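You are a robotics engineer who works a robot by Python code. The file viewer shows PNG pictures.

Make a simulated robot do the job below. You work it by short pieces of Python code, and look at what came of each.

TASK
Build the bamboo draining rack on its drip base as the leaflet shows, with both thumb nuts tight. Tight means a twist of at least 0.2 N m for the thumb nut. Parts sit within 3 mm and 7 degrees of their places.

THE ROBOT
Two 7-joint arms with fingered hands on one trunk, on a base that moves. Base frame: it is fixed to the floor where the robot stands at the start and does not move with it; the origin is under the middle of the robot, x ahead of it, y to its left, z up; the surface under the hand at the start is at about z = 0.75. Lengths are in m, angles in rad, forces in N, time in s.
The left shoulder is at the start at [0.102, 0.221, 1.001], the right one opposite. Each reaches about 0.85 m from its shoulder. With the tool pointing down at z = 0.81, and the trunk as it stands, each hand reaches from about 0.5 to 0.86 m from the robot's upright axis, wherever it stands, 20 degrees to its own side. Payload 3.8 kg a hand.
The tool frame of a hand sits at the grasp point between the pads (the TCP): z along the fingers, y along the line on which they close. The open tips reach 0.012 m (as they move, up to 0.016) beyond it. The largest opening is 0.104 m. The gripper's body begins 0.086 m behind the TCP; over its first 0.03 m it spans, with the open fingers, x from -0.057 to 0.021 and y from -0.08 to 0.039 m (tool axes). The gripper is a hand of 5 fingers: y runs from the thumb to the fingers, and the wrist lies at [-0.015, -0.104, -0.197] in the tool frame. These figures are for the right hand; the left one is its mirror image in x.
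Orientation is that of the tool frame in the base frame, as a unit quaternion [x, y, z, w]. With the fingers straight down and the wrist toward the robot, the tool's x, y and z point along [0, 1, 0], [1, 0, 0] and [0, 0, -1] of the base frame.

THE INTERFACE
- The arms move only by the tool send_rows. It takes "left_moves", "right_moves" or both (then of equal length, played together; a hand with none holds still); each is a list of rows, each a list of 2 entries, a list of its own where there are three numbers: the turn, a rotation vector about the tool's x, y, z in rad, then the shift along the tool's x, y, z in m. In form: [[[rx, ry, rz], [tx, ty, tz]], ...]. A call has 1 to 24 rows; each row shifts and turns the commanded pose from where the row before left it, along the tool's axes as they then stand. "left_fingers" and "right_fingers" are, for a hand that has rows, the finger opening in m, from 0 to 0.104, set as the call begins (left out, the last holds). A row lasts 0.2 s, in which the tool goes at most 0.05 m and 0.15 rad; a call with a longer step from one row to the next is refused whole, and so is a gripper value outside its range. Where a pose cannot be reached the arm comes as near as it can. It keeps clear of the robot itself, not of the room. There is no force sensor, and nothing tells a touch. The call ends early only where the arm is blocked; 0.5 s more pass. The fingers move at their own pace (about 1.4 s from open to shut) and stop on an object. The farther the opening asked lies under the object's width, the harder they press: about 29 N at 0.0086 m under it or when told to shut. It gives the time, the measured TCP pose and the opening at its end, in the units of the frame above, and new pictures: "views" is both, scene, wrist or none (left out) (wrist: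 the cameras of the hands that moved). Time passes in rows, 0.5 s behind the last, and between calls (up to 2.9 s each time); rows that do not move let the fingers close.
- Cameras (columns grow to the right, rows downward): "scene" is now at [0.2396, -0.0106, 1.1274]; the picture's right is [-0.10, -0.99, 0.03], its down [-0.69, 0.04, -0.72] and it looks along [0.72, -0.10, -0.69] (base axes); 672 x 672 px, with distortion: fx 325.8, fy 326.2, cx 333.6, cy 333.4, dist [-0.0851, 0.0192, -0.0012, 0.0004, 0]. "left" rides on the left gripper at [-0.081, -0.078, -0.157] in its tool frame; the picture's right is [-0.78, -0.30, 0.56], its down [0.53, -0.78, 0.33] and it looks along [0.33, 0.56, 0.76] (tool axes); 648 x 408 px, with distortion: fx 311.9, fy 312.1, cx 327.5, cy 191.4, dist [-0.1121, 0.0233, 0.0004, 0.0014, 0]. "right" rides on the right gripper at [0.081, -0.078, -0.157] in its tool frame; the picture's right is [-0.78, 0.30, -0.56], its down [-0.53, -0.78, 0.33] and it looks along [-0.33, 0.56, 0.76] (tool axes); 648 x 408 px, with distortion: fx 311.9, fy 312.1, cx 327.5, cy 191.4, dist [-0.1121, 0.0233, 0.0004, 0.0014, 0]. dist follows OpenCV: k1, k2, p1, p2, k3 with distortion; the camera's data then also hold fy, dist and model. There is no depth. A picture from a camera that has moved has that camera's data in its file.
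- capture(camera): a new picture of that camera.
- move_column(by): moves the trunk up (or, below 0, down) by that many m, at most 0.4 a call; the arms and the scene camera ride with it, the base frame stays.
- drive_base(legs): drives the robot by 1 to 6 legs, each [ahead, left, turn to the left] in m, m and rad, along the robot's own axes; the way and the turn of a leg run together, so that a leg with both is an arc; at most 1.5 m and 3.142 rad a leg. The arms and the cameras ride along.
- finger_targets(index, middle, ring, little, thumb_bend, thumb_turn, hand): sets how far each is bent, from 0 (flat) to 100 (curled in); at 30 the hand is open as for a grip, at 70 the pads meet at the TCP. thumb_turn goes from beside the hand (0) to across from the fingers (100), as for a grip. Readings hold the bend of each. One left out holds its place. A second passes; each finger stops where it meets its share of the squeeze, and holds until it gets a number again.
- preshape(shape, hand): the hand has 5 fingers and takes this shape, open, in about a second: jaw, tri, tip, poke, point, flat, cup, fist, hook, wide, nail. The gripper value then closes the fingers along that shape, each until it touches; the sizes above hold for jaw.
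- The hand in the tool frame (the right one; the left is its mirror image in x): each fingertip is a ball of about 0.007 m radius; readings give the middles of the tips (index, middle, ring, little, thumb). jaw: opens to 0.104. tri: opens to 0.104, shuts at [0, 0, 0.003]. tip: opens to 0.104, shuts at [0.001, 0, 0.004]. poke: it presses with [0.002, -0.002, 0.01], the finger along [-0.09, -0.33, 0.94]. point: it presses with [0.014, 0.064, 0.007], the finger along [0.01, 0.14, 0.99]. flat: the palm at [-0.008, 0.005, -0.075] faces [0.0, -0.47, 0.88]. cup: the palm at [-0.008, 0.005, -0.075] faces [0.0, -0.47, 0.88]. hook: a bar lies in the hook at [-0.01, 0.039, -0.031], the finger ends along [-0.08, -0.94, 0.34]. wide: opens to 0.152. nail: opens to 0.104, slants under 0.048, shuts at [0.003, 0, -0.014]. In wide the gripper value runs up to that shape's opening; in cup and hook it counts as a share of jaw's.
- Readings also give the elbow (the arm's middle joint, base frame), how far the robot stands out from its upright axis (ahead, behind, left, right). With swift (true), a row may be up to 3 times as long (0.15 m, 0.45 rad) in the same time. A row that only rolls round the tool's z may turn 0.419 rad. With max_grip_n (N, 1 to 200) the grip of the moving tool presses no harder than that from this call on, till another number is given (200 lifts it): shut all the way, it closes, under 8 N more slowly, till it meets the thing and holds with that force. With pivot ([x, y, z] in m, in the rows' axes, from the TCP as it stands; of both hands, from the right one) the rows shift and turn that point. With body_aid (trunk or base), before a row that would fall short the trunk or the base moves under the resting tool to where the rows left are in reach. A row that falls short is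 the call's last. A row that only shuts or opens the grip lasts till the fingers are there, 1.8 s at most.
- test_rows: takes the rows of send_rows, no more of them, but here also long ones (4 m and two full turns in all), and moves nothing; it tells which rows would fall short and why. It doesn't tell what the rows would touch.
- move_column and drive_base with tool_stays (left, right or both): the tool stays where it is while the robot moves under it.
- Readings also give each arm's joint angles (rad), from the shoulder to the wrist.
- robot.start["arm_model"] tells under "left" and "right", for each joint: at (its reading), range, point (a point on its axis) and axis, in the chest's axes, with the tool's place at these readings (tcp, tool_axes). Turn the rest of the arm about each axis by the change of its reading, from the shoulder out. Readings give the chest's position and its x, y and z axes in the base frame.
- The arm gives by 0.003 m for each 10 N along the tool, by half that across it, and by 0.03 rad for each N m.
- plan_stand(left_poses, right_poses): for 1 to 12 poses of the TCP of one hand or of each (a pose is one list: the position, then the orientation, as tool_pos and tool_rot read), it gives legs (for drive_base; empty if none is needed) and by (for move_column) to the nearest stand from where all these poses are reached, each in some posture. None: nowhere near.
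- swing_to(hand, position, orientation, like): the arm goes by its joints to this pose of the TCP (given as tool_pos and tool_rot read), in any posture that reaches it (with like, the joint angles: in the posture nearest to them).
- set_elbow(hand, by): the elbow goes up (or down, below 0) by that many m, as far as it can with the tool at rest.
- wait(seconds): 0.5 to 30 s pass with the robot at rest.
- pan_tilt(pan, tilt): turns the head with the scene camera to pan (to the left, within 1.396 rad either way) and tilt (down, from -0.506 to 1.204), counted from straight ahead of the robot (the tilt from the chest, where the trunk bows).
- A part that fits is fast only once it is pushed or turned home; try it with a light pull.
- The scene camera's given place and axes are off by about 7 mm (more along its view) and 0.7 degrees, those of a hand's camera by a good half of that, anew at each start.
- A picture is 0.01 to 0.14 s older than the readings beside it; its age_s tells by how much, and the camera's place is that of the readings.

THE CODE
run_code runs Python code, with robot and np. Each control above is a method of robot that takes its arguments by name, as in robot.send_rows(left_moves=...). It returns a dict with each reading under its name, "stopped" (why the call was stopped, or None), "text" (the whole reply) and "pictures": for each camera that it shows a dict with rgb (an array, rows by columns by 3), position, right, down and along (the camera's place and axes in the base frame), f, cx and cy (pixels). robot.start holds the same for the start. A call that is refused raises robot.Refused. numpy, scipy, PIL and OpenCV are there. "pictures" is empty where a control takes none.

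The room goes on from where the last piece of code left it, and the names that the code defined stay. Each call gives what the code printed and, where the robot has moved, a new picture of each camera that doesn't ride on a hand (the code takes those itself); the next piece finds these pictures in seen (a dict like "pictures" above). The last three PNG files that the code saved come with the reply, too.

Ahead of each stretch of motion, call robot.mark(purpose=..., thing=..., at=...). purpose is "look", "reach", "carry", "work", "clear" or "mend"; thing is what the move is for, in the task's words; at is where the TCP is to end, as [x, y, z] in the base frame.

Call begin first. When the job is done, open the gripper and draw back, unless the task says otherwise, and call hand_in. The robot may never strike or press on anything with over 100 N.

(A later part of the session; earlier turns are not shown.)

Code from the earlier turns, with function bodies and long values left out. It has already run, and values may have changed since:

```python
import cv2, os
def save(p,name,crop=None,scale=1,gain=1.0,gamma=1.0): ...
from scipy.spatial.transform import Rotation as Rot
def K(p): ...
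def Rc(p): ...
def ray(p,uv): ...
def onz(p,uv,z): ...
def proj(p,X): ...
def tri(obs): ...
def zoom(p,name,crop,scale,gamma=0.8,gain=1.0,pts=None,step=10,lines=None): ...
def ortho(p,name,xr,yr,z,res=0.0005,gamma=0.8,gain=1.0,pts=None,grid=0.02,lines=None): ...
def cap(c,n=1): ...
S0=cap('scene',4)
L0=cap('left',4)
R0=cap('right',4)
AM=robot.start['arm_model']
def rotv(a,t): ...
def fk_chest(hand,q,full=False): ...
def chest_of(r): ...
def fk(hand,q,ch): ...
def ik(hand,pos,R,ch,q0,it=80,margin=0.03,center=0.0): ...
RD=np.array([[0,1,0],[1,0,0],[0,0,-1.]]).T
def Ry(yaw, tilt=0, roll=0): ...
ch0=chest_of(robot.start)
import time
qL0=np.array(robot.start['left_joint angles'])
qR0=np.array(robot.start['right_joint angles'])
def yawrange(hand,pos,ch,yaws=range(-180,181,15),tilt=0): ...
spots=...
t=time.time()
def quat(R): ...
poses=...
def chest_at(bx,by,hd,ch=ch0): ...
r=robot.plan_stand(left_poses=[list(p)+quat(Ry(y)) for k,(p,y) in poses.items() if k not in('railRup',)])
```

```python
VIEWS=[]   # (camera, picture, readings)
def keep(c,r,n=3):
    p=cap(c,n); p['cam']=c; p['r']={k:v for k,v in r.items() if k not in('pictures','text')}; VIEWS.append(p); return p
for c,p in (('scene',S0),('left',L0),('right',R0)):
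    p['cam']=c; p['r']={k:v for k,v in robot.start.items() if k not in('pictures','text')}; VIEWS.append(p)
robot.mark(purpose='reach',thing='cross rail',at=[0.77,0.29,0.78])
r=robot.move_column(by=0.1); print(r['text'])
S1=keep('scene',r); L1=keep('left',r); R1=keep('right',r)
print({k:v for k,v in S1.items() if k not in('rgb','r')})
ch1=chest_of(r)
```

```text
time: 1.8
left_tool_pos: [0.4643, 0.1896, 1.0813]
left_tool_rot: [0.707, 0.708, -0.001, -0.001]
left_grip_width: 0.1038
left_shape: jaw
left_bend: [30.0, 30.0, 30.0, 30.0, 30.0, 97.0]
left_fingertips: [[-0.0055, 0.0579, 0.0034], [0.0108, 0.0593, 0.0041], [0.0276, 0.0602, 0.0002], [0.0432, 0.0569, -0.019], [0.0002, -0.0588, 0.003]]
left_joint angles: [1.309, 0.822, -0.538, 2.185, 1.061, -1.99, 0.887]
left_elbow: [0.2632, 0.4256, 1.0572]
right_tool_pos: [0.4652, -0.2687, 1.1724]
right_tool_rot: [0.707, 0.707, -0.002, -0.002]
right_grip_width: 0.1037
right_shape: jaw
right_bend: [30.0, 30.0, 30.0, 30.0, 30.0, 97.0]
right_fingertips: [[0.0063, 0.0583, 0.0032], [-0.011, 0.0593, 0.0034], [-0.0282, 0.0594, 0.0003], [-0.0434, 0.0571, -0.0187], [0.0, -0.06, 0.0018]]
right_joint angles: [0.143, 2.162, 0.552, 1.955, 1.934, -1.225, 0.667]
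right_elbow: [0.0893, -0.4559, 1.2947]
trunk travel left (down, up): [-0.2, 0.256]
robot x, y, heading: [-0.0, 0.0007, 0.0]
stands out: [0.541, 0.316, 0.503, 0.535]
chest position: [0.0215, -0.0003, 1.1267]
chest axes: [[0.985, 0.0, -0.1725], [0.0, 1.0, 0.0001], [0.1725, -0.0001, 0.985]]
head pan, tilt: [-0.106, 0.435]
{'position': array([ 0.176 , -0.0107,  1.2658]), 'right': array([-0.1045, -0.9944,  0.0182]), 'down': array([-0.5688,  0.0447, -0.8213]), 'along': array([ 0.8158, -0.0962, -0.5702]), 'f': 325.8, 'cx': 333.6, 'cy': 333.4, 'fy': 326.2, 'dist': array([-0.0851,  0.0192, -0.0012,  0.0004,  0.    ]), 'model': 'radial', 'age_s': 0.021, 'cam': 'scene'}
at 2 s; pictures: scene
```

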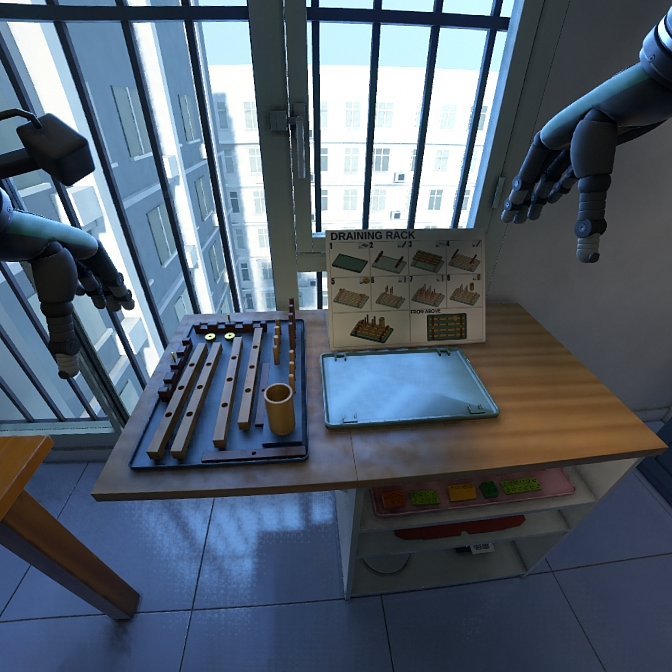

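```python
qL1=np.array(r['left_joint angles'])
poses['nutR2']=((0.70,-0.365,0.81),-120)
poses['railAup']=((0.77,0.29,0.87),-90)
for b in [(0.2,-0.15,0),(0.18,-0.12,-0.25),(0.17,-0.10,-0.4),(0.18,-0.16,-0.35)]:
    ch=chest_at(*b,ch=ch1); print(b)
    for k,(p,y) in poses.items():
        q,e,el=ik('left',p,Ry(y),ch,qL1,it=60,center=0.2)
        print('  %8s'%k,np.round(q,2),'err %.3f'%e,np.round(el,2))
r2=robot.plan_stand(left_poses=[list(p)+quat(Ry(y)) for k,(p,y) in poses.items() if k not in('C2','railAup')]); print(r2['text'])
zoom(S1,'a.png',(0,90,180,400),3.3); zoom(S1,'b.png',(480,0,672,280),3.5)
```

```text
(0.2, -0.15, 0)
     railA [ 1.29  0.67 -0.62  0.39  1.42 -1.73 -1.97] err 0.012 [0.49 0.24 1.04]
     railR [ 1.28 -0.13 -1.28  0.95  1.38 -1.03 -0.67] err 0.000 [0.52 0.   1.  ]
   railRup [ 1.44 -0.09 -1.26  1.07  1.45 -1.14 -0.53] err 0.000 [0.54 0.02 1.04]
     railB [ 1.2   0.52 -0.75  0.76  0.84 -0.91  0.06] err 0.000 [0.5 0.2 1. ]
     railL [ 1.    0.61 -0.96  1.58  1.47 -1.25 -0.88] err 0.000 [0.46 0.22 0.96]
     slat1 [ 0.89  0.99 -0.65  1.08  1.76 -1.58 -1.69] err 0.000 [0.39 0.31 1.  ]
     slatF [ 1.17  0.24 -1.48  1.89  0.38 -1.67  1.52] err 0.000 [0.51 0.11 0.97]
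     slatB [ 1.23  0.11 -1.32  1.35  0.44 -1.37  1.2 ] err 0.000 [0.52 0.08 0.98]
        C2 [ 0.03  1.48 -0.58  2.48  0.26 -0.98  1.36] err 0.016 [0.28 0.36 1.08]
      nutR [ 1.31 -0.13 -1.45  1.29  0.54 -1.3   1.11] err 0.000 [0.52 0.   1.  ]
     nutR2 [ 1.52 -0.37 -1.57  0.43  2.06 -1.26 -1.43] err 0.006 [ 0.52 -0.06  1.06]
      cupP [ 1.43  0.03 -1.26  1.2   0.96 -1.11  0.34] err 0.000 [0.54 0.05 1.04]
    pegfar [ 1.29  0.43 -0.89  1.01  0.93 -1.07  0.05] err 0.000 [0.52 0.17 1.02]
   railAup [ 1.47  0.73 -0.85  0.43  1.61 -1.82 -1.87] err 0.000 [0.49 0.25 1.08]
(0.18, -0.12, -0.25)
     railA [ 0.92  1.04 -0.5   0.72  1.71 -1.66 -1.84] err 0.000 [0.48 0.28 1.02]
     railR [ 1.22  0.12 -1.15  1.11  1.27 -1.05 -0.54] err 0.000 [0.55 0.02 0.98]
   railRup [ 1.37  0.16 -1.13  1.22  1.34 -1.18 -0.42] err 0.000 [0.57 0.03 1.03]
     railB [ 0.94  0.86 -0.59  1.06  0.85 -0.95  0.24] err 0.000 [0.5  0.24 0.99]
     railL [ 0.81  0.86 -0.76  1.73  1.47 -1.18 -0.78] err 0.000 [0.48 0.25 0.97]
     slat1 [ 0.18  1.18 -0.    1.29  1.84 -1.5  -1.64] err 0.000 [0.39 0.33 1.01]
     slatF [ 1.14  0.43 -1.4   1.95  0.38 -1.73  1.61] err 0.000 [0.54 0.11 0.97]
     slatB [ 1.17  0.34 -1.2   1.47  0.41 -1.45  1.26] err 0.000 [0.55 0.09 0.98]
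        C2 [ 0.    1.74 -0.73  2.48  0.09 -0.92  1.84] err 0.040 [0.39 0.35 1.14]
      nutR [ 1.29  0.08 -1.35  1.38  0.5  -1.37  1.16] err 0.000 [0.55 0.01 1.  ]
     nutR2 [ 1.37 -0.08 -1.12  0.67  1.58 -1.33 -1.26] err 0.000 [ 0.55 -0.04  1.03]
      cupP [ 1.35  0.28 -1.13  1.34  0.87 -1.18  0.42] err 0.000 [0.57 0.06 1.02]
    pegfar [ 1.12  0.74 -0.75  1.24  0.92 -1.11  0.18] err 0.000 [0.53 0.21 1.  ]
   railAup [ 1.04  1.18 -0.6   0.88  1.82 -1.74 -1.68] err 0.000 [0.47 0.31 1.06]
(0.17, -0.1, -0.4)
     railA [ 0.45  1.18 -0.09  0.88  1.78 -1.62 -1.78] err 0.000 [0.47 0.3  1.02]
     railR [ 1.17  0.27 -1.07  1.2   1.22 -1.05 -0.47] err 0.000 [0.56 0.03 0.98]
   railRup [ 1.32  0.31 -1.05  1.3   1.29 -1.19 -0.36] err 0.000 [0.58 0.03 1.02]
     railB [ 0.71  1.05 -0.45  1.18  0.9  -0.92  0.34] err 0.000 [0.5  0.27 1.  ]
     railL [ 0.64  1.01 -0.61  1.81  1.49 -1.12 -0.74] err 0.000 [0.5  0.26 0.98]
     slat1 [-0.26  1.08  0.52  1.38  1.78 -1.53 -1.61] err 0.000 [0.39 0.33 1.  ]
     slatF [ 1.12  0.55 -1.35  1.99  0.39 -1.76  1.66] err 0.000 [0.56 0.11 0.97]
     slatB [ 1.13  0.49 -1.13  1.54  0.41 -1.48  1.31] err 0.000 [0.57 0.1  0.97]
        C2 [ 0.16  1.8  -1.01  2.48 -0.04 -0.92  2.06] err 0.051 [0.44 0.34 1.16]
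      nutR [ 1.25  0.22 -1.28  1.44  0.48 -1.41  1.2 ] err 0.000 [0.57 0.01 0.99]
     nutR2 [ 1.32  0.11 -1.05  0.83  1.54 -1.32 -1.16] err 0.000 [ 0.57 -0.02  1.01]
      cupP [ 1.3   0.43 -1.06  1.42  0.83 -1.22  0.47] err 0.000 [0.59 0.07 1.01]
    pegfar [ 0.99  0.93 -0.64  1.36  0.94 -1.1   0.26] err 0.000 [0.54 0.23 1.01]
   railAup [ 0.41  1.35 -0.06  1.02  1.94 -1.68 -1.65] err 0.000 [0.46 0.32 1.06]
(0.18, -0.16, -0.35)
     railA [ 0.87  1.1  -0.33  0.5   1.62 -1.74 -2.01] err 0.000 [0.51 0.23 1.03]
     railR [ 1.1   0.4  -1.04  1.4   1.22 -1.09 -0.47] err 0.000 [0.56 0.03 0.96]
   railRup [ 1.26  0.43 -1.03  1.49  1.31 -1.22 -0.35] err 0.000 [0.58 0.03 1.01]
     railB [ 0.73  1.03 -0.4   1.09  0.98 -0.91  0.16] err 0.000 [0.5  0.22 1.  ]
     railL [ 0.53  1.08 -0.51  1.83  1.57 -1.14 -0.85] err 0.000 [0.47 0.24 0.99]
     slat1 [-0.15  1.16  0.4   1.19  1.83 -1.59 -1.76] err 0.000 [0.4  0.29 1.01]
     slatF [ 1.02  0.68 -1.29  2.15  0.35 -1.75  1.61] err 0.000 [0.55 0.11 0.96]
     slatB [ 1.06  0.61 -1.1   1.69  0.42 -1.48  1.28] err 0.000 [0.56 0.09 0.97]
        C2 [ 0.76  1.97 -1.64  2.48 -0.16 -0.68  1.97] err 0.038 [0.36 0.31 1.19]
      nutR [ 1.2   0.35 -1.27  1.65  0.47 -1.45  1.19] err 0.000 [0.57 0.01 0.98]
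     nutR2 [ 1.25  0.27 -1.06  1.1   1.55 -1.34 -1.1 ] err 0.000 [ 0.58 -0.01  1.  ]
      cupP [ 1.25  0.54 -1.03  1.58  0.87 -1.23  0.45] err 0.000 [0.58 0.07 1.01]
    pegfar [ 0.94  0.97 -0.59  1.35  1.01 -1.09  0.14] err 0.000 [0.53 0.2  1.01]
   railAup [ 0.89  1.28 -0.42  0.72  1.81 -1.81 -1.83] err 0.000 [0.49 0.26 1.07]
legs: [[0.15, -0.075, 0.0], [0.0, 0.0, -0.524]]
by: -0.2
at 2 s; pictures: scene, a.png, b.png
```

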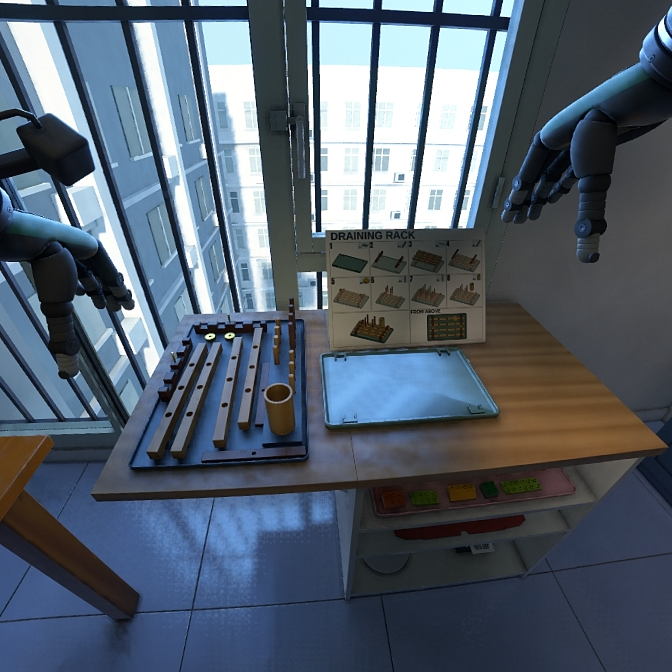

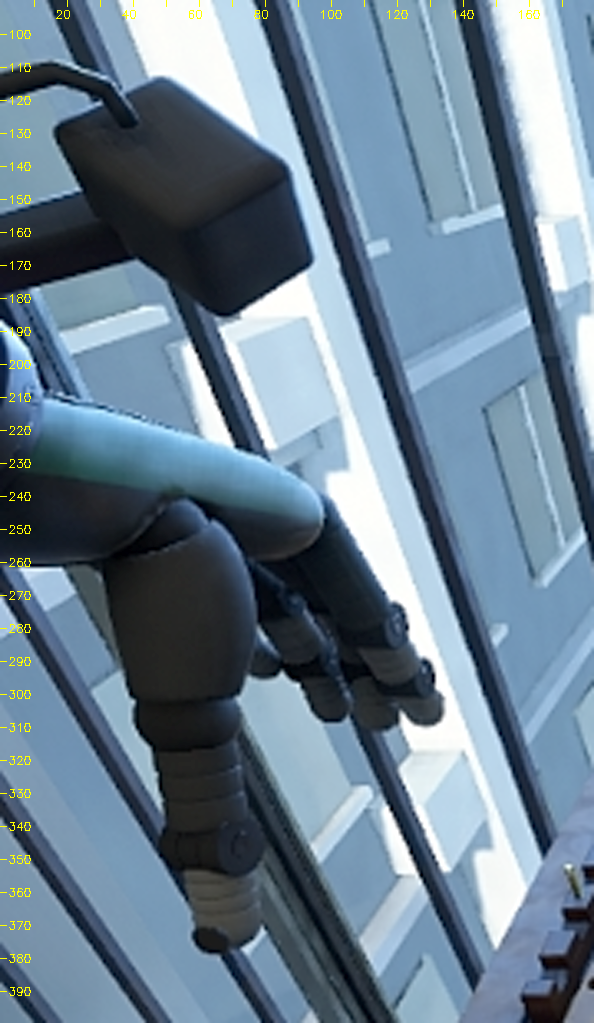

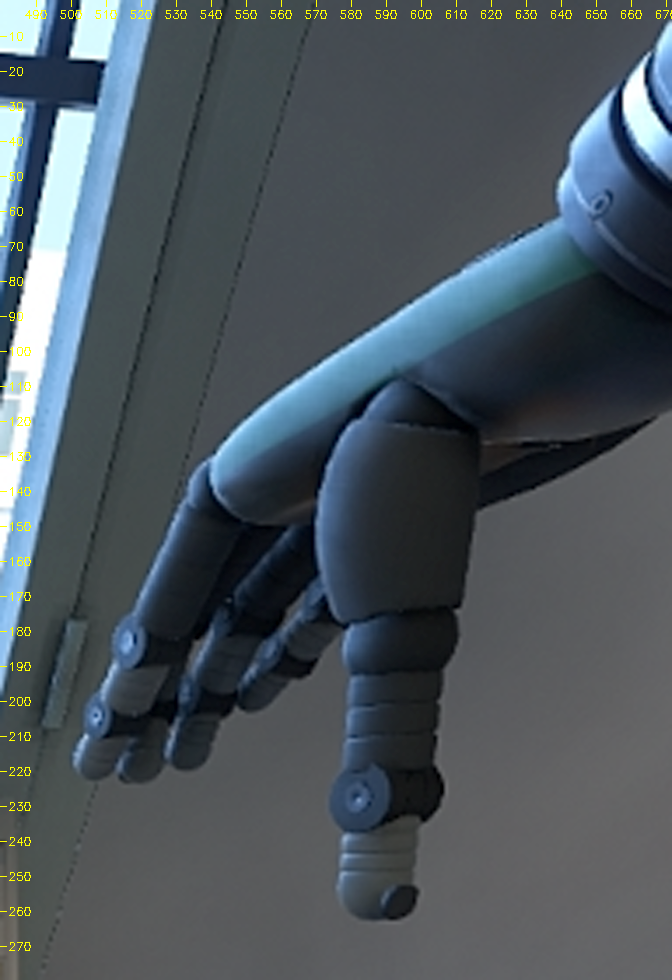

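```python
r=robot.drive_base(legs=[[0.197,-0.092,-0.3]]); print(r['text'])
S2a=keep('scene',r)
robot.mark(purpose='look',thing='parts tray and drip base')
r=robot.pan_tilt(pan=0.5,tilt=0.72); print(r['text'])
S2=keep('scene',r,4); L2=keep('left',r); R2=keep('right',r)
print({k:v for k,v in S2.items() if k not in('rgb','r')})
save(np.vstack([L2['rgb'],R2['rgb']]),'c.png',scale=1.5,gamma=0.8)
```

```text
time: 4.1
left_tool_pos: [0.6784, -0.0735, 1.082]
left_tool_rot: [0.805, 0.594, -0.001, 0.001]
left_grip_width: 0.1038
left_shape: jaw
left_bend: [30.0, 30.0, 30.0, 30.0, 30.0, 97.0]
left_fingertips: [[-0.0055, 0.0579, 0.0034], [0.0108, 0.0593, 0.0041], [0.0276, 0.0602, 0.0002], [0.0432, 0.0569, -0.019], [0.0002, -0.0588, 0.003]]
left_joint angles: [1.312, 0.822, -0.538, 2.185, 1.063, -1.991, 0.887]
left_elbow: [0.5548, 0.2122, 1.0543]
right_tool_pos: [0.5462, -0.5126, 1.1748]
right_tool_rot: [0.804, 0.595, 0.0, -0.001]
right_grip_width: 0.1037
right_shape: jaw
right_bend: [30.0, 30.0, 30.0, 30.0, 30.0, 97.0]
right_fingertips: [[0.0063, 0.0583, 0.0032], [-0.011, 0.0593, 0.0034], [-0.0282, 0.0594, 0.0003], [-0.0434, 0.0571, -0.0187], [0.0, -0.06, 0.0018]]
right_joint angles: [0.145, 2.162, 0.552, 1.955, 1.934, -1.225, 0.667]
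right_elbow: [0.1323, -0.5808, 1.2946]
trunk travel left (down, up): [-0.2, 0.256]
robot x, y, heading: [0.1798, -0.1165, -0.293]
stands out: [0.539, 0.349, 0.503, 0.534]
chest position: [0.1997, -0.1255, 1.1261]
chest axes: [[0.9421, -0.2884, -0.171], [0.2927, 0.9562, -0.0005], [0.1637, -0.0496, 0.9853]]
head pan, tilt: [-0.106, 0.435]
time: 5.5
left_tool_pos: [0.6789, -0.074, 1.0817]
left_tool_rot: [0.805, 0.594, -0.001, 0.0]
left_grip_width: 0.1038
left_shape: jaw
left_bend: [30.0, 30.0, 30.0, 30.0, 30.0, 97.0]
left_fingertips: [[-0.0055, 0.0579, 0.0034], [0.0108, 0.0593, 0.0041], [0.0276, 0.0602, 0.0002], [0.0432, 0.0569, -0.019], [0.0002, -0.0588, 0.003]]
left_joint angles: [1.312, 0.822, -0.538, 2.185, 1.063, -1.991, 0.887]
left_elbow: [0.5525, 0.2081, 1.0548]
right_tool_pos: [0.547, -0.5134, 1.1739]
right_tool_rot: [0.804, 0.595, 0.0, -0.001]
right_grip_width: 0.1037
right_shape: jaw
right_bend: [30.0, 30.0, 30.0, 30.0, 30.0, 97.0]
right_fingertips: [[0.0063, 0.0583, 0.0032], [-0.011, 0.0593, 0.0034], [-0.0282, 0.0594, 0.0003], [-0.0434, 0.0571, -0.0187], [0.0, -0.06, 0.0018]]
right_joint angles: [0.145, 2.162, 0.552, 1.955, 1.934, -1.225, 0.665]
right_elbow: [0.1323, -0.5808, 1.2946]
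trunk travel left (down, up): [-0.2, 0.256]
robot x, y, heading: [0.1797, -0.1164, -0.293]
stands out: [0.54, 0.349, 0.503, 0.535]
chest position: [0.1999, -0.1253, 1.1267]
chest axes: [[0.9421, -0.288, -0.1719], [0.2923, 0.9563, 0.0], [0.1644, -0.0503, 0.9851]]
head pan, tilt: [0.499, 0.721]
{'position': array([ 0.3382, -0.1234,  1.2423]), 'right': array([ 0.1945, -0.9774, -0.0824]), 'down': array([-0.7621, -0.0977, -0.6401]), 'along': array([ 0.6176,  0.1873, -0.7639]), 'f': 325.8, 'cx': 333.6, 'cy': 333.4, 'fy': 326.2, 'dist': array([-0.0851,  0.0192, -0.0012,  0.0004,  0.    ]), 'model': 'radial', 'age_s': 0.03, 'cam': 'scene'}
at 6 s; pictures: scene, c.png
```

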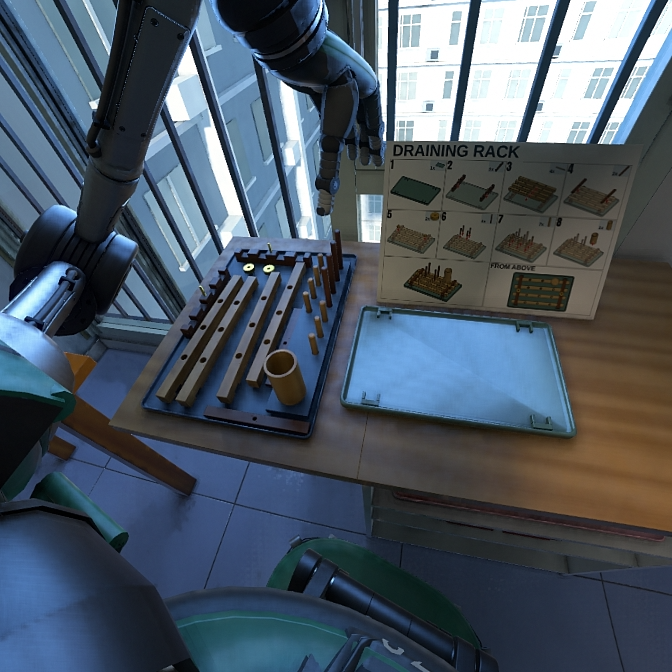

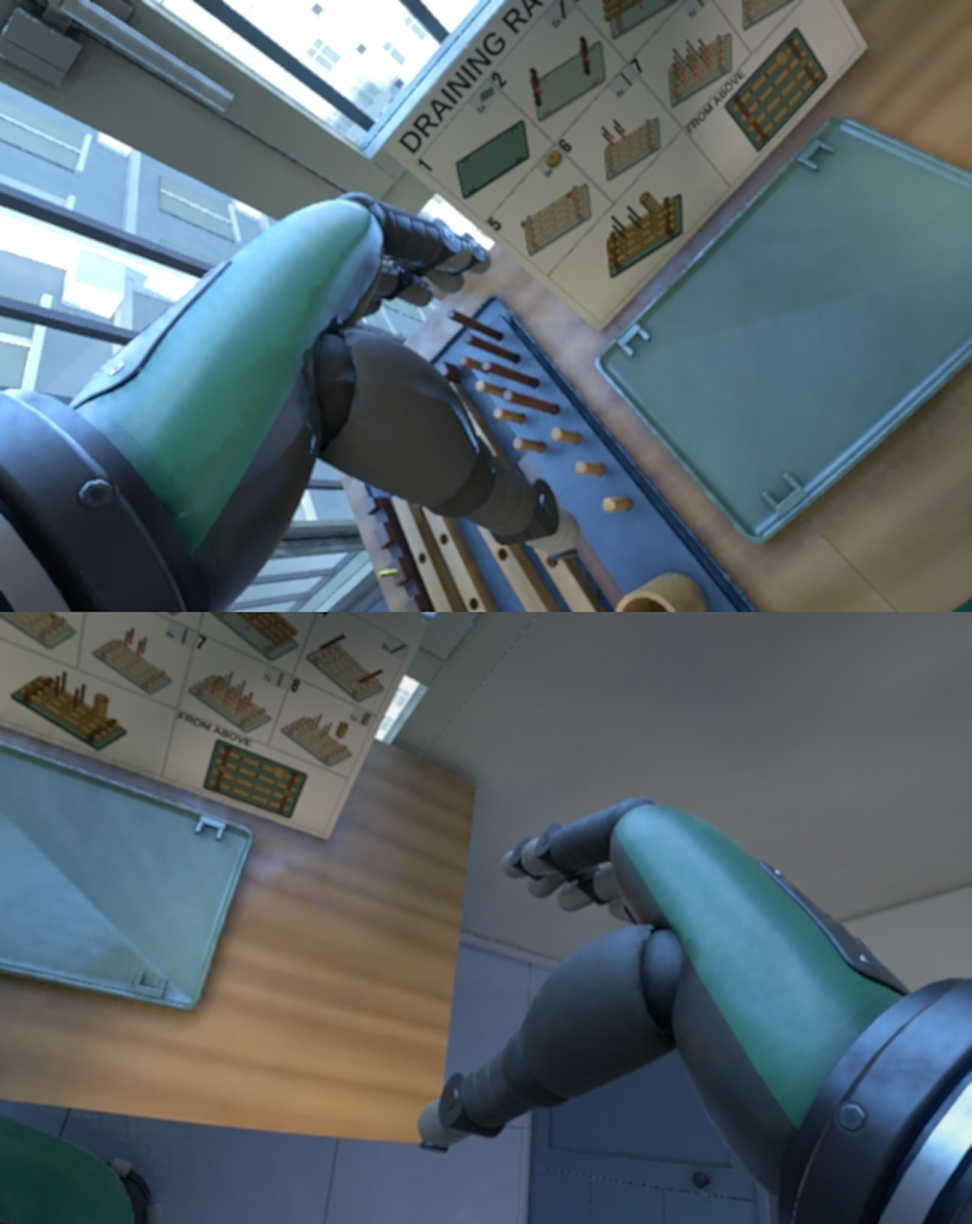

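```python
from scipy.optimize import least_squares
from scipy.sparse import lil_matrix
sift=cv2.SIFT_create(nfeatures=5000,contrastThreshold=0.015,edgeThreshold=8)
def handmask(cam,shape):
    m=np.full(shape[:2],255,np.uint8)
    if cam=='scene': return m
    poly=np.array([(0,245),(50,245),(140,160),(230,120),(335,150),(340,200),(330,260),(400,330),(395,385),(330,370),(215,320),(140,408),(0,408)])
    if cam=='right': poly=np.c_[655-poly[:,0],poly[:,1]]
    cv2.fillPoly(m,[poly.astype(np.int32)],0); return m
def feats(p):
    if 'kp' in p: return
    g=cv2.cvtColor(p['rgb'],cv2.COLOR_RGB2GRAY); g=(255*(g/255.)**0.7).astype(np.uint8)
    m=handmask(p['cam'],g.shape)
    g2=cv2.resize(g,None,fx=2,fy=2,interpolation=cv2.INTER_CUBIC); m2=cv2.resize(m,None,fx=2,fy=2,interpolation=cv2.INTER_NEAREST)
    kp,de=sift.detectAndCompute(g2,m2)
    p['kp']=(np.array([k.pt for k in kp])-0.25+0.5)/2-0.5; p['ks']=np.array([k.size/2 for k in kp])
    de=de/de.sum(1,keepdims=True); p['de']=np.sqrt(de).astype(np.float32); p['rays']=ray(p,p['kp'])
def match(a,b,tol=0.03):
    feats(a);feats(b)
    t=b['position']-a['position']; nt=np.linalg.norm(t)
    if nt<0.02: return []
    n=np.cross(a['rays'],t/nt); n/=np.linalg.norm(n,axis=1)[:,None]
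    E=np.abs(n@b['rays'].T)
    D=np.sqrt(np.maximum(2-2*a['de']@b['de'].T,0)); D[E>tol]=2
    j=D.argmin(1); d1=D[np.arange(len(j)),j]; D2=D.copy(); D2[np.arange(len(j)),j]=2; d2=D2.min(1); back=D.argmin(0)
    return [(i,j[i]) for i in range(len(j)) if back[j[i]]==i and d1[i]<0.75*d2[i] and d1[i]<0.45 and a['ks'][i]<14 and b['ks'][j[i]]<14]
t=time.time()
MT={}
for i in range(len(VIEWS)):
    for j in range(i+1,len(VIEWS)):
        MT[i,j]=match(VIEWS[i],VIEWS[j])
print(time.time()-t)
for i in range(len(VIEWS)): print(VIEWS[i]['cam'],len(VIEWS[i]['kp']),[len(MT.get((min(i,j),max(i,j)),[])) for j in range(len(VIEWS))])
```

```text
9.9201021194458
scene 5000 [0, 73, 171, 657, 63, 136, 403, 463, 102, 130]
left 1004 [73, 0, 19, 81, 299, 15, 18, 43, 31, 5]
right 905 [171, 19, 0, 158, 10, 293, 170, 97, 179, 153]
scene 5000 [657, 81, 158, 0, 93, 154, 362, 351, 131, 121]
left 1143 [63, 299, 10, 93, 0, 21, 13, 49, 30, 5]
right 958 [136, 15, 293, 154, 21, 0, 161, 103, 156, 111]
scene 5000 [403, 18, 170, 362, 13, 161, 0, 461, 226, 111]
scene 5000 [463, 43, 97, 351, 49, 103, 461, 0, 149, 78]
left 1453 [102, 31, 179, 131, 30, 156, 226, 149, 0, 155]
right 757 [130, 5, 153, 121, 5, 111, 111, 78, 155, 0]
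at 6 s; pictures: none, as the robot has not moved
```

```python
CAMS=['scene','left','right']
MOUNT={c:np.zeros(6) for c in CAMS}
for p in VIEWS:
    p['pos0']=np.array(p['position']); p['R0']=Rc(p); p['d']=np.zeros(6)
def campose(p,m=None,d=None):
    m=MOUNT[p['cam']] if m is None else m; d=p['d'] if d is None else d
    R=p['R0']@Rot.from_rotvec(m[3:]+d[3:]).as_matrix()
    # per-view rotation noise acts about the tool point for hand cameras
    piv=np.array([0,0.034,0.19]) if p['cam']!='scene' else np.zeros(3)
    pos=p['pos0']+p['R0']@(m[:3]+d[:3]-np.cross(d[3:],piv))
    return pos,R
def apply(p):
    pos,R=campose(p); p['position']=pos; p['right'],p['down'],p['along']=R.T
def normpts(p,uv):
    uv=np.array(uv,float).reshape(-1,1,2)
    n=cv2.undistortPointsIter(uv,K(p),np.array(p['dist'],float),None,None,(cv2.TERM_CRITERIA_COUNT|cv2.TERM_CRITERIA_EPS,50,1e-10)).reshape(-1,2)
    d=np.c_[n,np.ones(len(n))]; return d/np.linalg.norm(d,axis=1)[:,None]
def tracks_from(MT):
    par={}
    def f(x):
        while par.setdefault(x,x)!=x: par[x]=par[par[x]]; x=par[x]
        return x
    for (i,j),m in MT.items():
        for a,b in m: par[f((i,a))]=f((j,b))
    G={}
    for x in list(par): G.setdefault(f(x),[]).append(x)
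    T=[]
    for g in G.values():
        vs=[v for v,_ in g]
        if len(set(vs))==len(vs): T.append([(v,VIEWS[v]['kp'][k]) for v,k in g])
    return T
def prep(T):
    ti=np.array([k for k,t in enumerate(T) for _ in t]); vi=np.array([v for t in T for v,_ in t]); uv=np.array([u for t in T for _,u in t])
    dn=np.zeros((len(vi),3))
    for v in set(vi): dn[vi==v]=normpts(VIEWS[v],uv[vi==v])
    return ti,vi,dn
def tri_all(ti,vi,dn,POS,RR,n):
    d=np.einsum('nij,nj->ni',RR[vi],dn); o=POS[vi]
    M=np.eye(3)-d[:,:,None]*d[:,None,:]; w=np.ones(len(d))
    for it in range(2):
        A=np.zeros((n,3,3)); b=np.zeros((n,3)); Mw=M*w[:,None,None]
        for a in range(3):
            for c in range(3): A[:,a,c]=np.bincount(ti,Mw[:,a,c],n)
        Mo=np.einsum('nij,nj->ni',Mw,o)
        for a in range(3): b[:,a]=np.bincount(ti,Mo[:,a],n)
        X=np.linalg.solve(A+1e-12*np.eye(3),b[:,:,None])[:,:,0]
        v=X[ti]-o; dist=np.linalg.norm(v,axis=1); w=1/np.maximum(dist,0.05)**2
    c=np.einsum('nji,nj->ni',RR[vi],v)/dist[:,None]
    e=(c[:,:2]/np.maximum(c[:,2:],0.05)-dn[:,:2]/dn[:,2:])*315*dn[:,2:]
    return X,e
SIGV=np.array([0.0007]*3+[0.002]*3)
def BA(T,extra=None,sig=0.35,verbose=True):
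    ti,vi,dn=prep(T); n=len(T); nv=len(VIEWS)
    x0=np.r_[np.concatenate([MOUNT[c] for c in CAMS]),np.concatenate([p['d'] for p in VIEWS])]
    sm=np.r_[[0.005,0.005,0.008],[0.009]*3,[0.003,0.003,0.0045],[0.005]*3,[0.003,0.003,0.0045],[0.005]*3]
    def poses_(x):
        PR=[campose(p,x[6*CAMS.index(p['cam']):][:6],x[18+6*k:][:6]) for k,p in enumerate(VIEWS)]
        return np.array([a for a,b in PR]),np.array([b for a,b in PR])
    def res(x):
        POS,RR=poses_(x); X,e=tri_all(ti,vi,dn,POS,RR,n); e=e/sig
        m=np.linalg.norm(e,axis=1,keepdims=True)+1e-9; e=e*np.sqrt(np.log1p(m*m/2)*2)/m
        rr=[e.ravel(),x[:18]/sm,x[18:]/np.tile(SIGV,nv)]
        if extra: rr.append(extra(x))
        return np.concatenate(rr)
    s=least_squares(res,x0,x_scale=0.001,max_nfev=25,diff_step=None)
    x=s.x
    for k,c in enumerate(CAMS): MOUNT[c]=x[6*k:6*k+6].copy()
    for k,p in enumerate(VIEWS): p['d']=x[18+6*k:][:6].copy(); apply(p)
    X,e=tri_all(ti,vi,dn,*poses_(x),n); em=np.zeros(n); np.maximum.at(em,ti,np.linalg.norm(e,axis=1))
    if verbose:
        C=np.linalg.inv(s.jac.T@s.jac); sd=np.sqrt(np.diag(C))
        for k,c in enumerate(CAMS): print(c,np.round(MOUNT[c]*1000,1),'+-',np.round(sd[6*k:6*k+6]*1000,1))
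        print('tracks',n,'median err',np.median(em))
    return X,em
T=tracks_from(MT); print(len(T))
ti,vi,dn=prep(T); X,e=tri_all(ti,vi,dn,np.array([p['pos0'] for p in VIEWS]),np.array([p['R0'] for p in VIEWS]),len(T))
em=np.zeros(len(T)); np.maximum.at(em,ti,np.linalg.norm(e,axis=1))
T=[t for t,x,m in zip(T,X,em) if m<8 and 0.4<x[0]<30]
t=time.time(); X,em=BA(T,sig=1.0); T=[t for t,m in zip(T,em) if m<1.2]; X,em=BA(T); print(time.time()-t)
for p in VIEWS: print(p['cam'],np.round(p['d']*1000,1))
```

```text
2312
scene [10.6  0.1 -0.5 -5.1 -2.8  9.5] +- [1.4 1.8 1.8 2.2 2.4 2. ]
left [-3.8 -1.4  6.  -1.9 -2.1 -4.5] +- [2.  1.5 1.9 2.3 2.5 2.2]
right [-1.7  1.9  1.3 -5.7 -1.6  3.4] +- [1.5 1.7 2.  2.5 2.2 2.2]
tracks 1849 median err 0.2846497017553912
scene [12.7 -0.2 -1.9 -4.7 -5.   9.8] +- [1.3 1.7 1.6 2.1 2.2 1.9]
left [-4.5 -1.5  5.1 -2.1 -2.7 -5.3] +- [2.  1.4 1.7 2.  2.3 2. ]
right [-1.5  2.   0.2 -5.9 -0.2  4. ] +- [1.4 1.6 1.9 2.3 1.9 2.1]
tracks 1495 median err 0.19553712499118395
5.8201587200164795
scene [-0.   0.2 -0.1  0.2  0.1  0.1]
left [-0.4  0.3 -0.1  1.3 -1.5 -0.1]
right [ 0.1 -0.3 -0.2 -0.8  0.4 -0.1]
scene [ 0.1 -0.1  0.   0.  -0.1  0.1]
left [ 0.2 -0.7  0.5 -1.7  0.7  0.1]
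right [-0.4  0.9  0.3 -0.8 -0.4 -0.1]
scene [ 0.3 -0.  -0.1 -0.3 -0.2 -0.1]
scene [-0.1 -0.1  0.1 -0.1  0.   0.3]
left [-0.1  0.3 -0.3 -0.1  0.7 -0.9]
right [ 0.2 -0.5 -0.1  0.8  0.1  0.8]
at 6 s; pictures: none, as the robot has not moved
```

```python
sel=(X[:,0]>0.82)&(X[:,0]<1.0)&(X[:,1]<-0.08)&(X[:,1]>-0.48)&(X[:,2]>0.77)&(X[:,2]<1.05)
P=X[sel]
for it in range(5):
    c=P.mean(0); n=np.linalg.svd(P-c)[2][2]; d=(P-c)@n; P=P[np.abs(d)<max(2.5*d.std(),0.001)]
n=-n if n[0]>0 else n
print(len(P),c,n,d.std())
ex=np.cross([0,0,1],n); ex/=np.linalg.norm(ex); ey=np.cross(n,ex)
def planeimg(p,c,ex,ey,ur,vr,res):
    U,V=np.meshgrid(np.arange(*ur,res),np.arange(vr[1],vr[0],-res)); PP=(c+U[...,None]*ex+V[...,None]*ey).reshape(-1,3)
    uv=proj(p,PP).reshape(U.shape+(2,)).astype(np.float32)
    return cv2.remap(p['rgb'],uv[...,0],uv[...,1],cv2.INTER_CUBIC)
ims=[planeimg(p,c,ex,ey,(-0.22,0.24),(-0.16,0.17),0.0004) for p in (S2,L2,R2,S2a)]
LEAF=(c,ex,ey,n)
def stretch(im):
    f=im.astype(float); bg=cv2.GaussianBlur(cv2.dilate(im,np.ones((101,101),np.uint8)).astype(float),(0,0),40)
    f=f/np.maximum(bg,1); f=f+1.0*(f-cv2.GaussianBlur(f,(0,0),3)); return (np.clip(f,0,1)**0.8*255).astype(np.uint8)
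save(stretch(ims[0]),'a.png'); save(stretch(ims[1]),'b.png')
sel=(X[:,0]>0.47)&(X[:,0]<1.0)&(np.abs(X[:,2]-0.76)<0.05)&(X[:,1]<0.35)
print(np.histogram(X[sel,2],bins=np.arange(0.73,0.80,0.003)))
ortho(S2,'c.png',(0.50,1.0),(-0.03,0.35),0.775,res=0.00045,grid=0.05)
```

```text
611 [ 0.9027 -0.2848  0.8983] [-0.8654  0.0111  0.5009] 0.0014406013366899603
(array([ 4,  3,  1,  3,  7,  3,  7,  7, 14, 22, 35, 53, 47, 58, 38, 39, 40, 31, 21, 14, 24,  7, 12]), array([0.73 , 0.733, 0.736, 0.739, 0.742, 0.745, 0.748, 0.751, 0.754, 0.757, 0.76 , 0.763, 0.766, 0.769, 0.772, 0.775, 0.778, 0.781, 0.784, 0.787, 0.79 ,
       0.793, 0.796, 0.799]))
at 6 s; pictures: a.png, b.png, c.png
```

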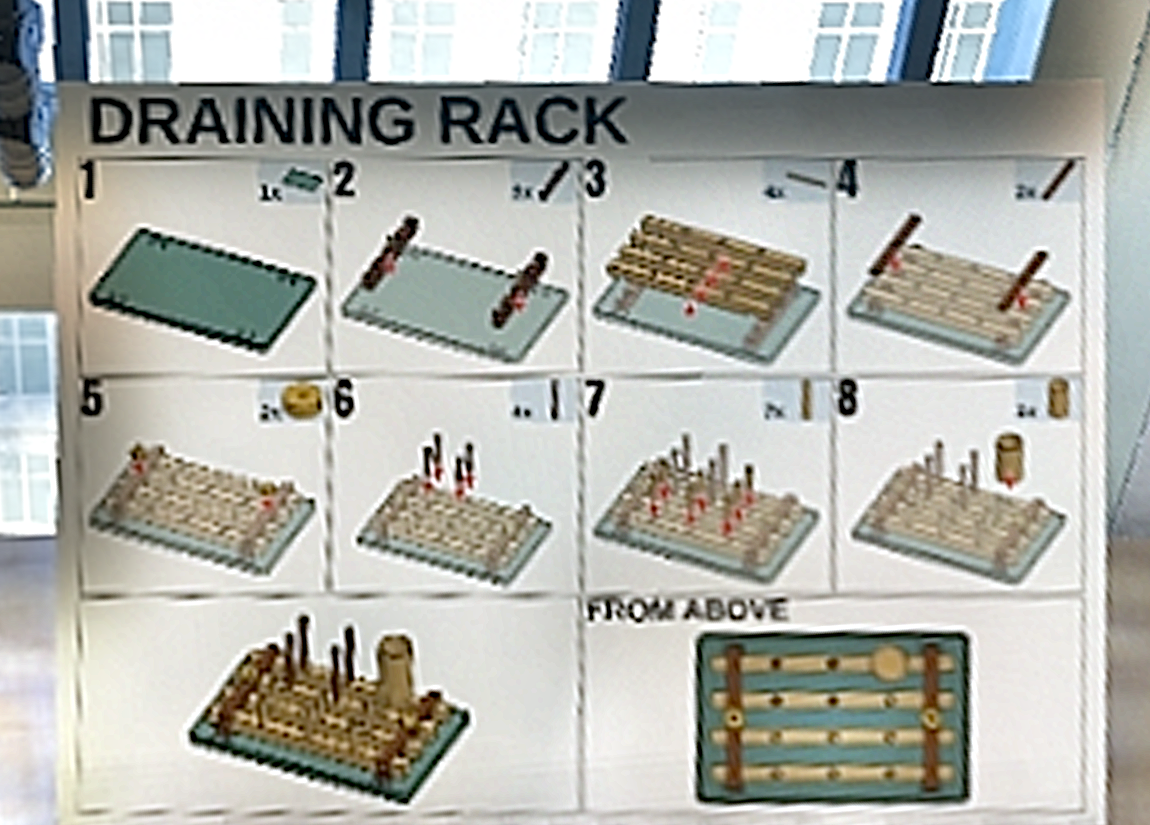

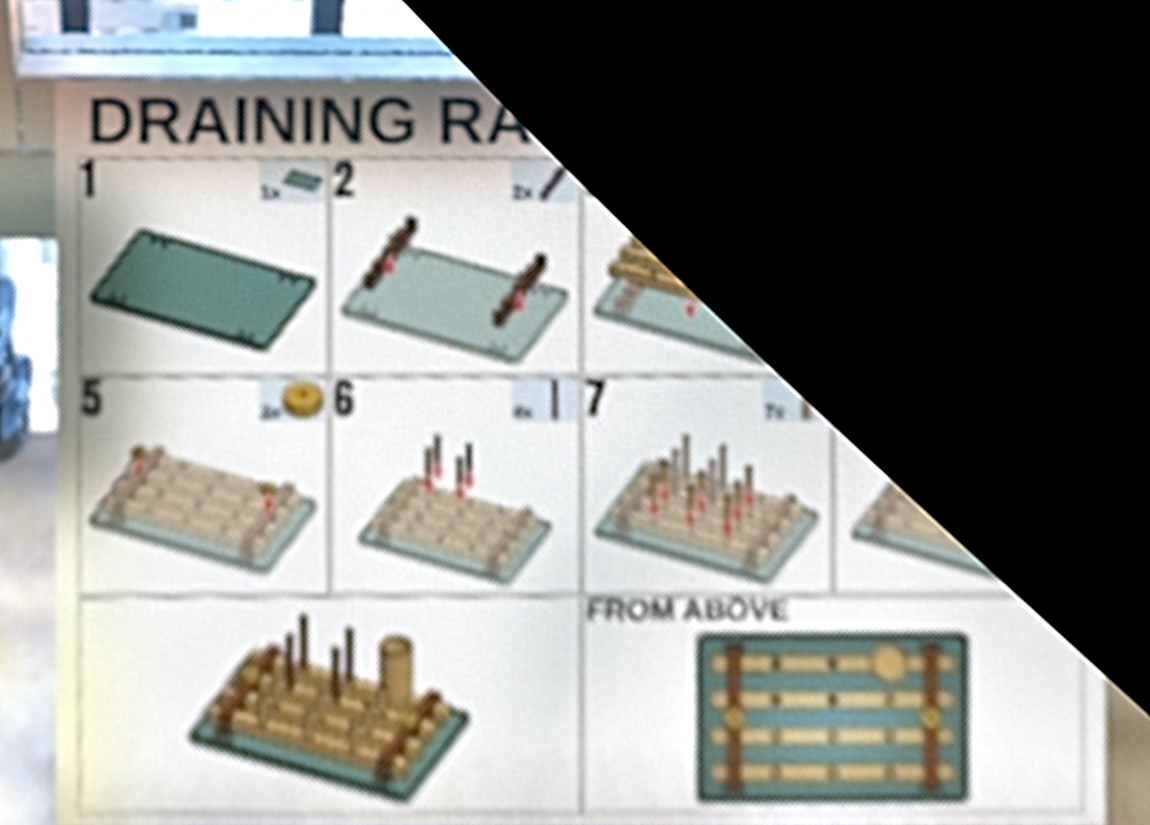

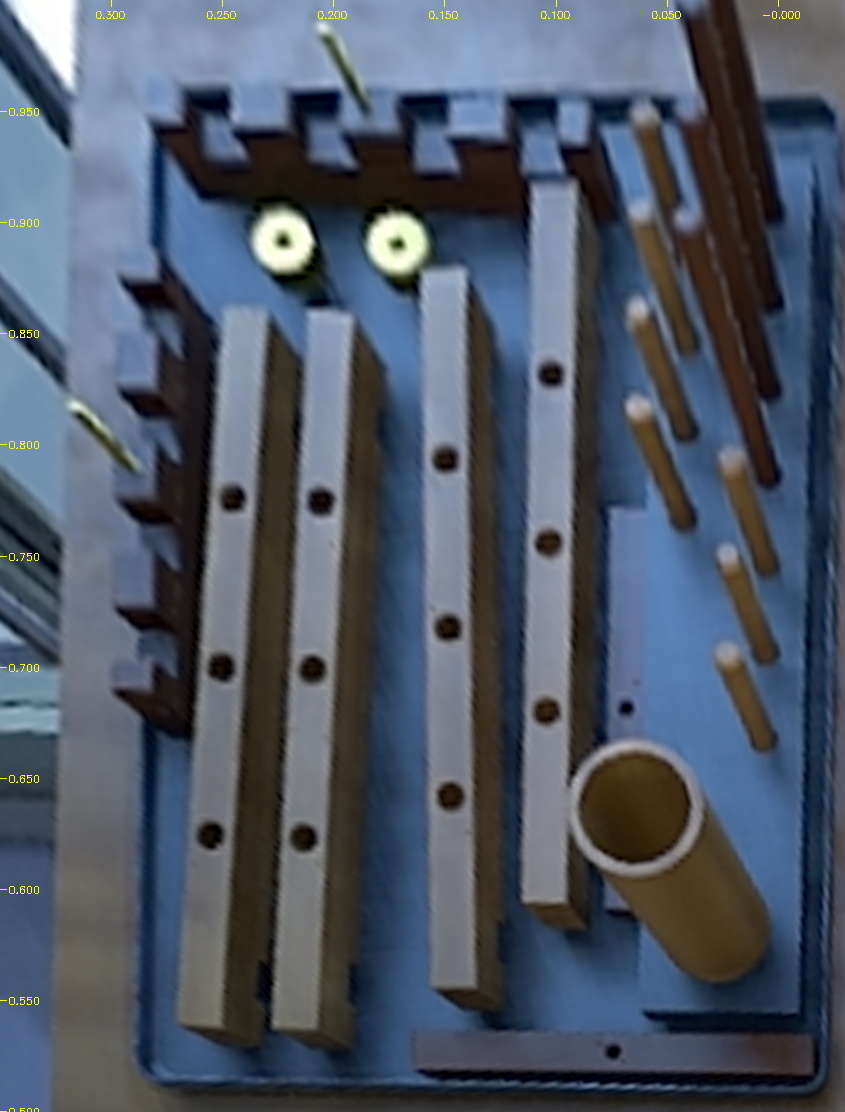

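```python
def gray(p):
    if 'g' not in p: p['g']=p['rgb'].astype(np.float32).mean(2)
    return p['g']
def holecen(p,Xg,rad=0.0055,R=0.009):
    # dark disc centroid in the horizontal plane through Xg
    Xg=np.array(Xg,float)
    for it in range(4):
        g=np.arange(-R,R+1e-9,0.0004); U,V=np.meshgrid(g,g); PP=np.c_[Xg[0]+U.ravel(),Xg[1]+V.ravel(),np.full(U.size,Xg[2])]
        uv=proj(p,PP).astype(np.float32)
        if uv.min()<1 or uv[:,0].max()>p['rgb'].shape[1]-2 or uv[:,1].max()>p['rgb'].shape[0]-2: return None
        val=cv2.remap(p['rgb'][...,2].astype(np.float32),uv[:,0].reshape(U.shape),uv[:,1].reshape(U.shape),cv2.INTER_LINEAR).ravel()
        rr=np.hypot(U,V).ravel(); hi=np.percentile(val[rr<R],80); lo=np.percentile(val[rr<R],8)
        w=np.clip(((hi+lo)/2-val)/(0.5*(hi-lo)+1e-6)+0.5,0,1)*(rr<R)
        Xg[:2]+=[(w*U.ravel()).sum()/w.sum(),(w*V.ravel()).sum()/w.sum()]
    return proj(p,Xg),np.sqrt(w.sum()*0.0004**2/np.pi)
o2=lambda u,v:np.array([1.0-v*0.00045,0.35-u*0.00045,0.775])
hs=[(210,834),(221,666),(232,497),(303,837),(312,668),(321,500),(450,796),(448,627),(445,459),(547,711),(549,542),(551,373)]
ha=[(204,432),(211,318),(218,204),(267,433),(272,319),(277,204),(365,403),(362,288),(360,173),(430,344),(431,229),(431,113)]
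Sraw=dict(S0); Sraw['position']=S0['pos0']; Sraw['right'],Sraw['down'],Sraw['along']=S0['R0'].T
HOL=[]
for a,b in zip(hs,ha):
    u2=proj(S2,o2(*a)); u0=proj(Sraw,[0.95-b[1]*0.0007,0.42-b[0]*0.0007,0.755])
    Xh,_=tri([(S2,u2),(S0,u0)])
    obs=[]
    for p in (S0,S1,S2,L0,L1):
        h=holecen(p,Xh); 
        if h is not None: obs.append((p,h[0])); rad=h[1]
    Xh,er=tri(obs); HOL.append(Xh); print(Xh,np.abs(er).max(),round(rad,4))
zoom(S2,'a.png',(175,235,320,345),8)
zoom(L0,'b.png',(275,10,385,190),6)
zoom(S0,'c.png',(110,210,265,325),7)
```

```text
[0.6226 0.2524 0.7784] 0.2 0.0055
[0.6971 0.247  0.779 ] 0.2 0.0053
[0.7722 0.2419 0.7792] 0.1 0.0053
[0.621  0.2105 0.7787] 0.2 0.0055
[0.6963 0.2068 0.7786] 0.2 0.0053
[0.7714 0.2029 0.7788] 0.2 0.0052
[0.6394 0.1448 0.7789] 0.2 0.0056
[0.7145 0.1457 0.779 ] 0.1 0.0055
[0.7894 0.1468 0.7794] 0.1 0.0053
[0.6773 0.1019 0.7789] 0.1 0.0056
[0.7522 0.1007 0.7793] 0.2 0.0055
[0.8269 0.0995 0.7797] 0.1 0.0054
at 6 s; pictures: a.png, b.png, c.png
```

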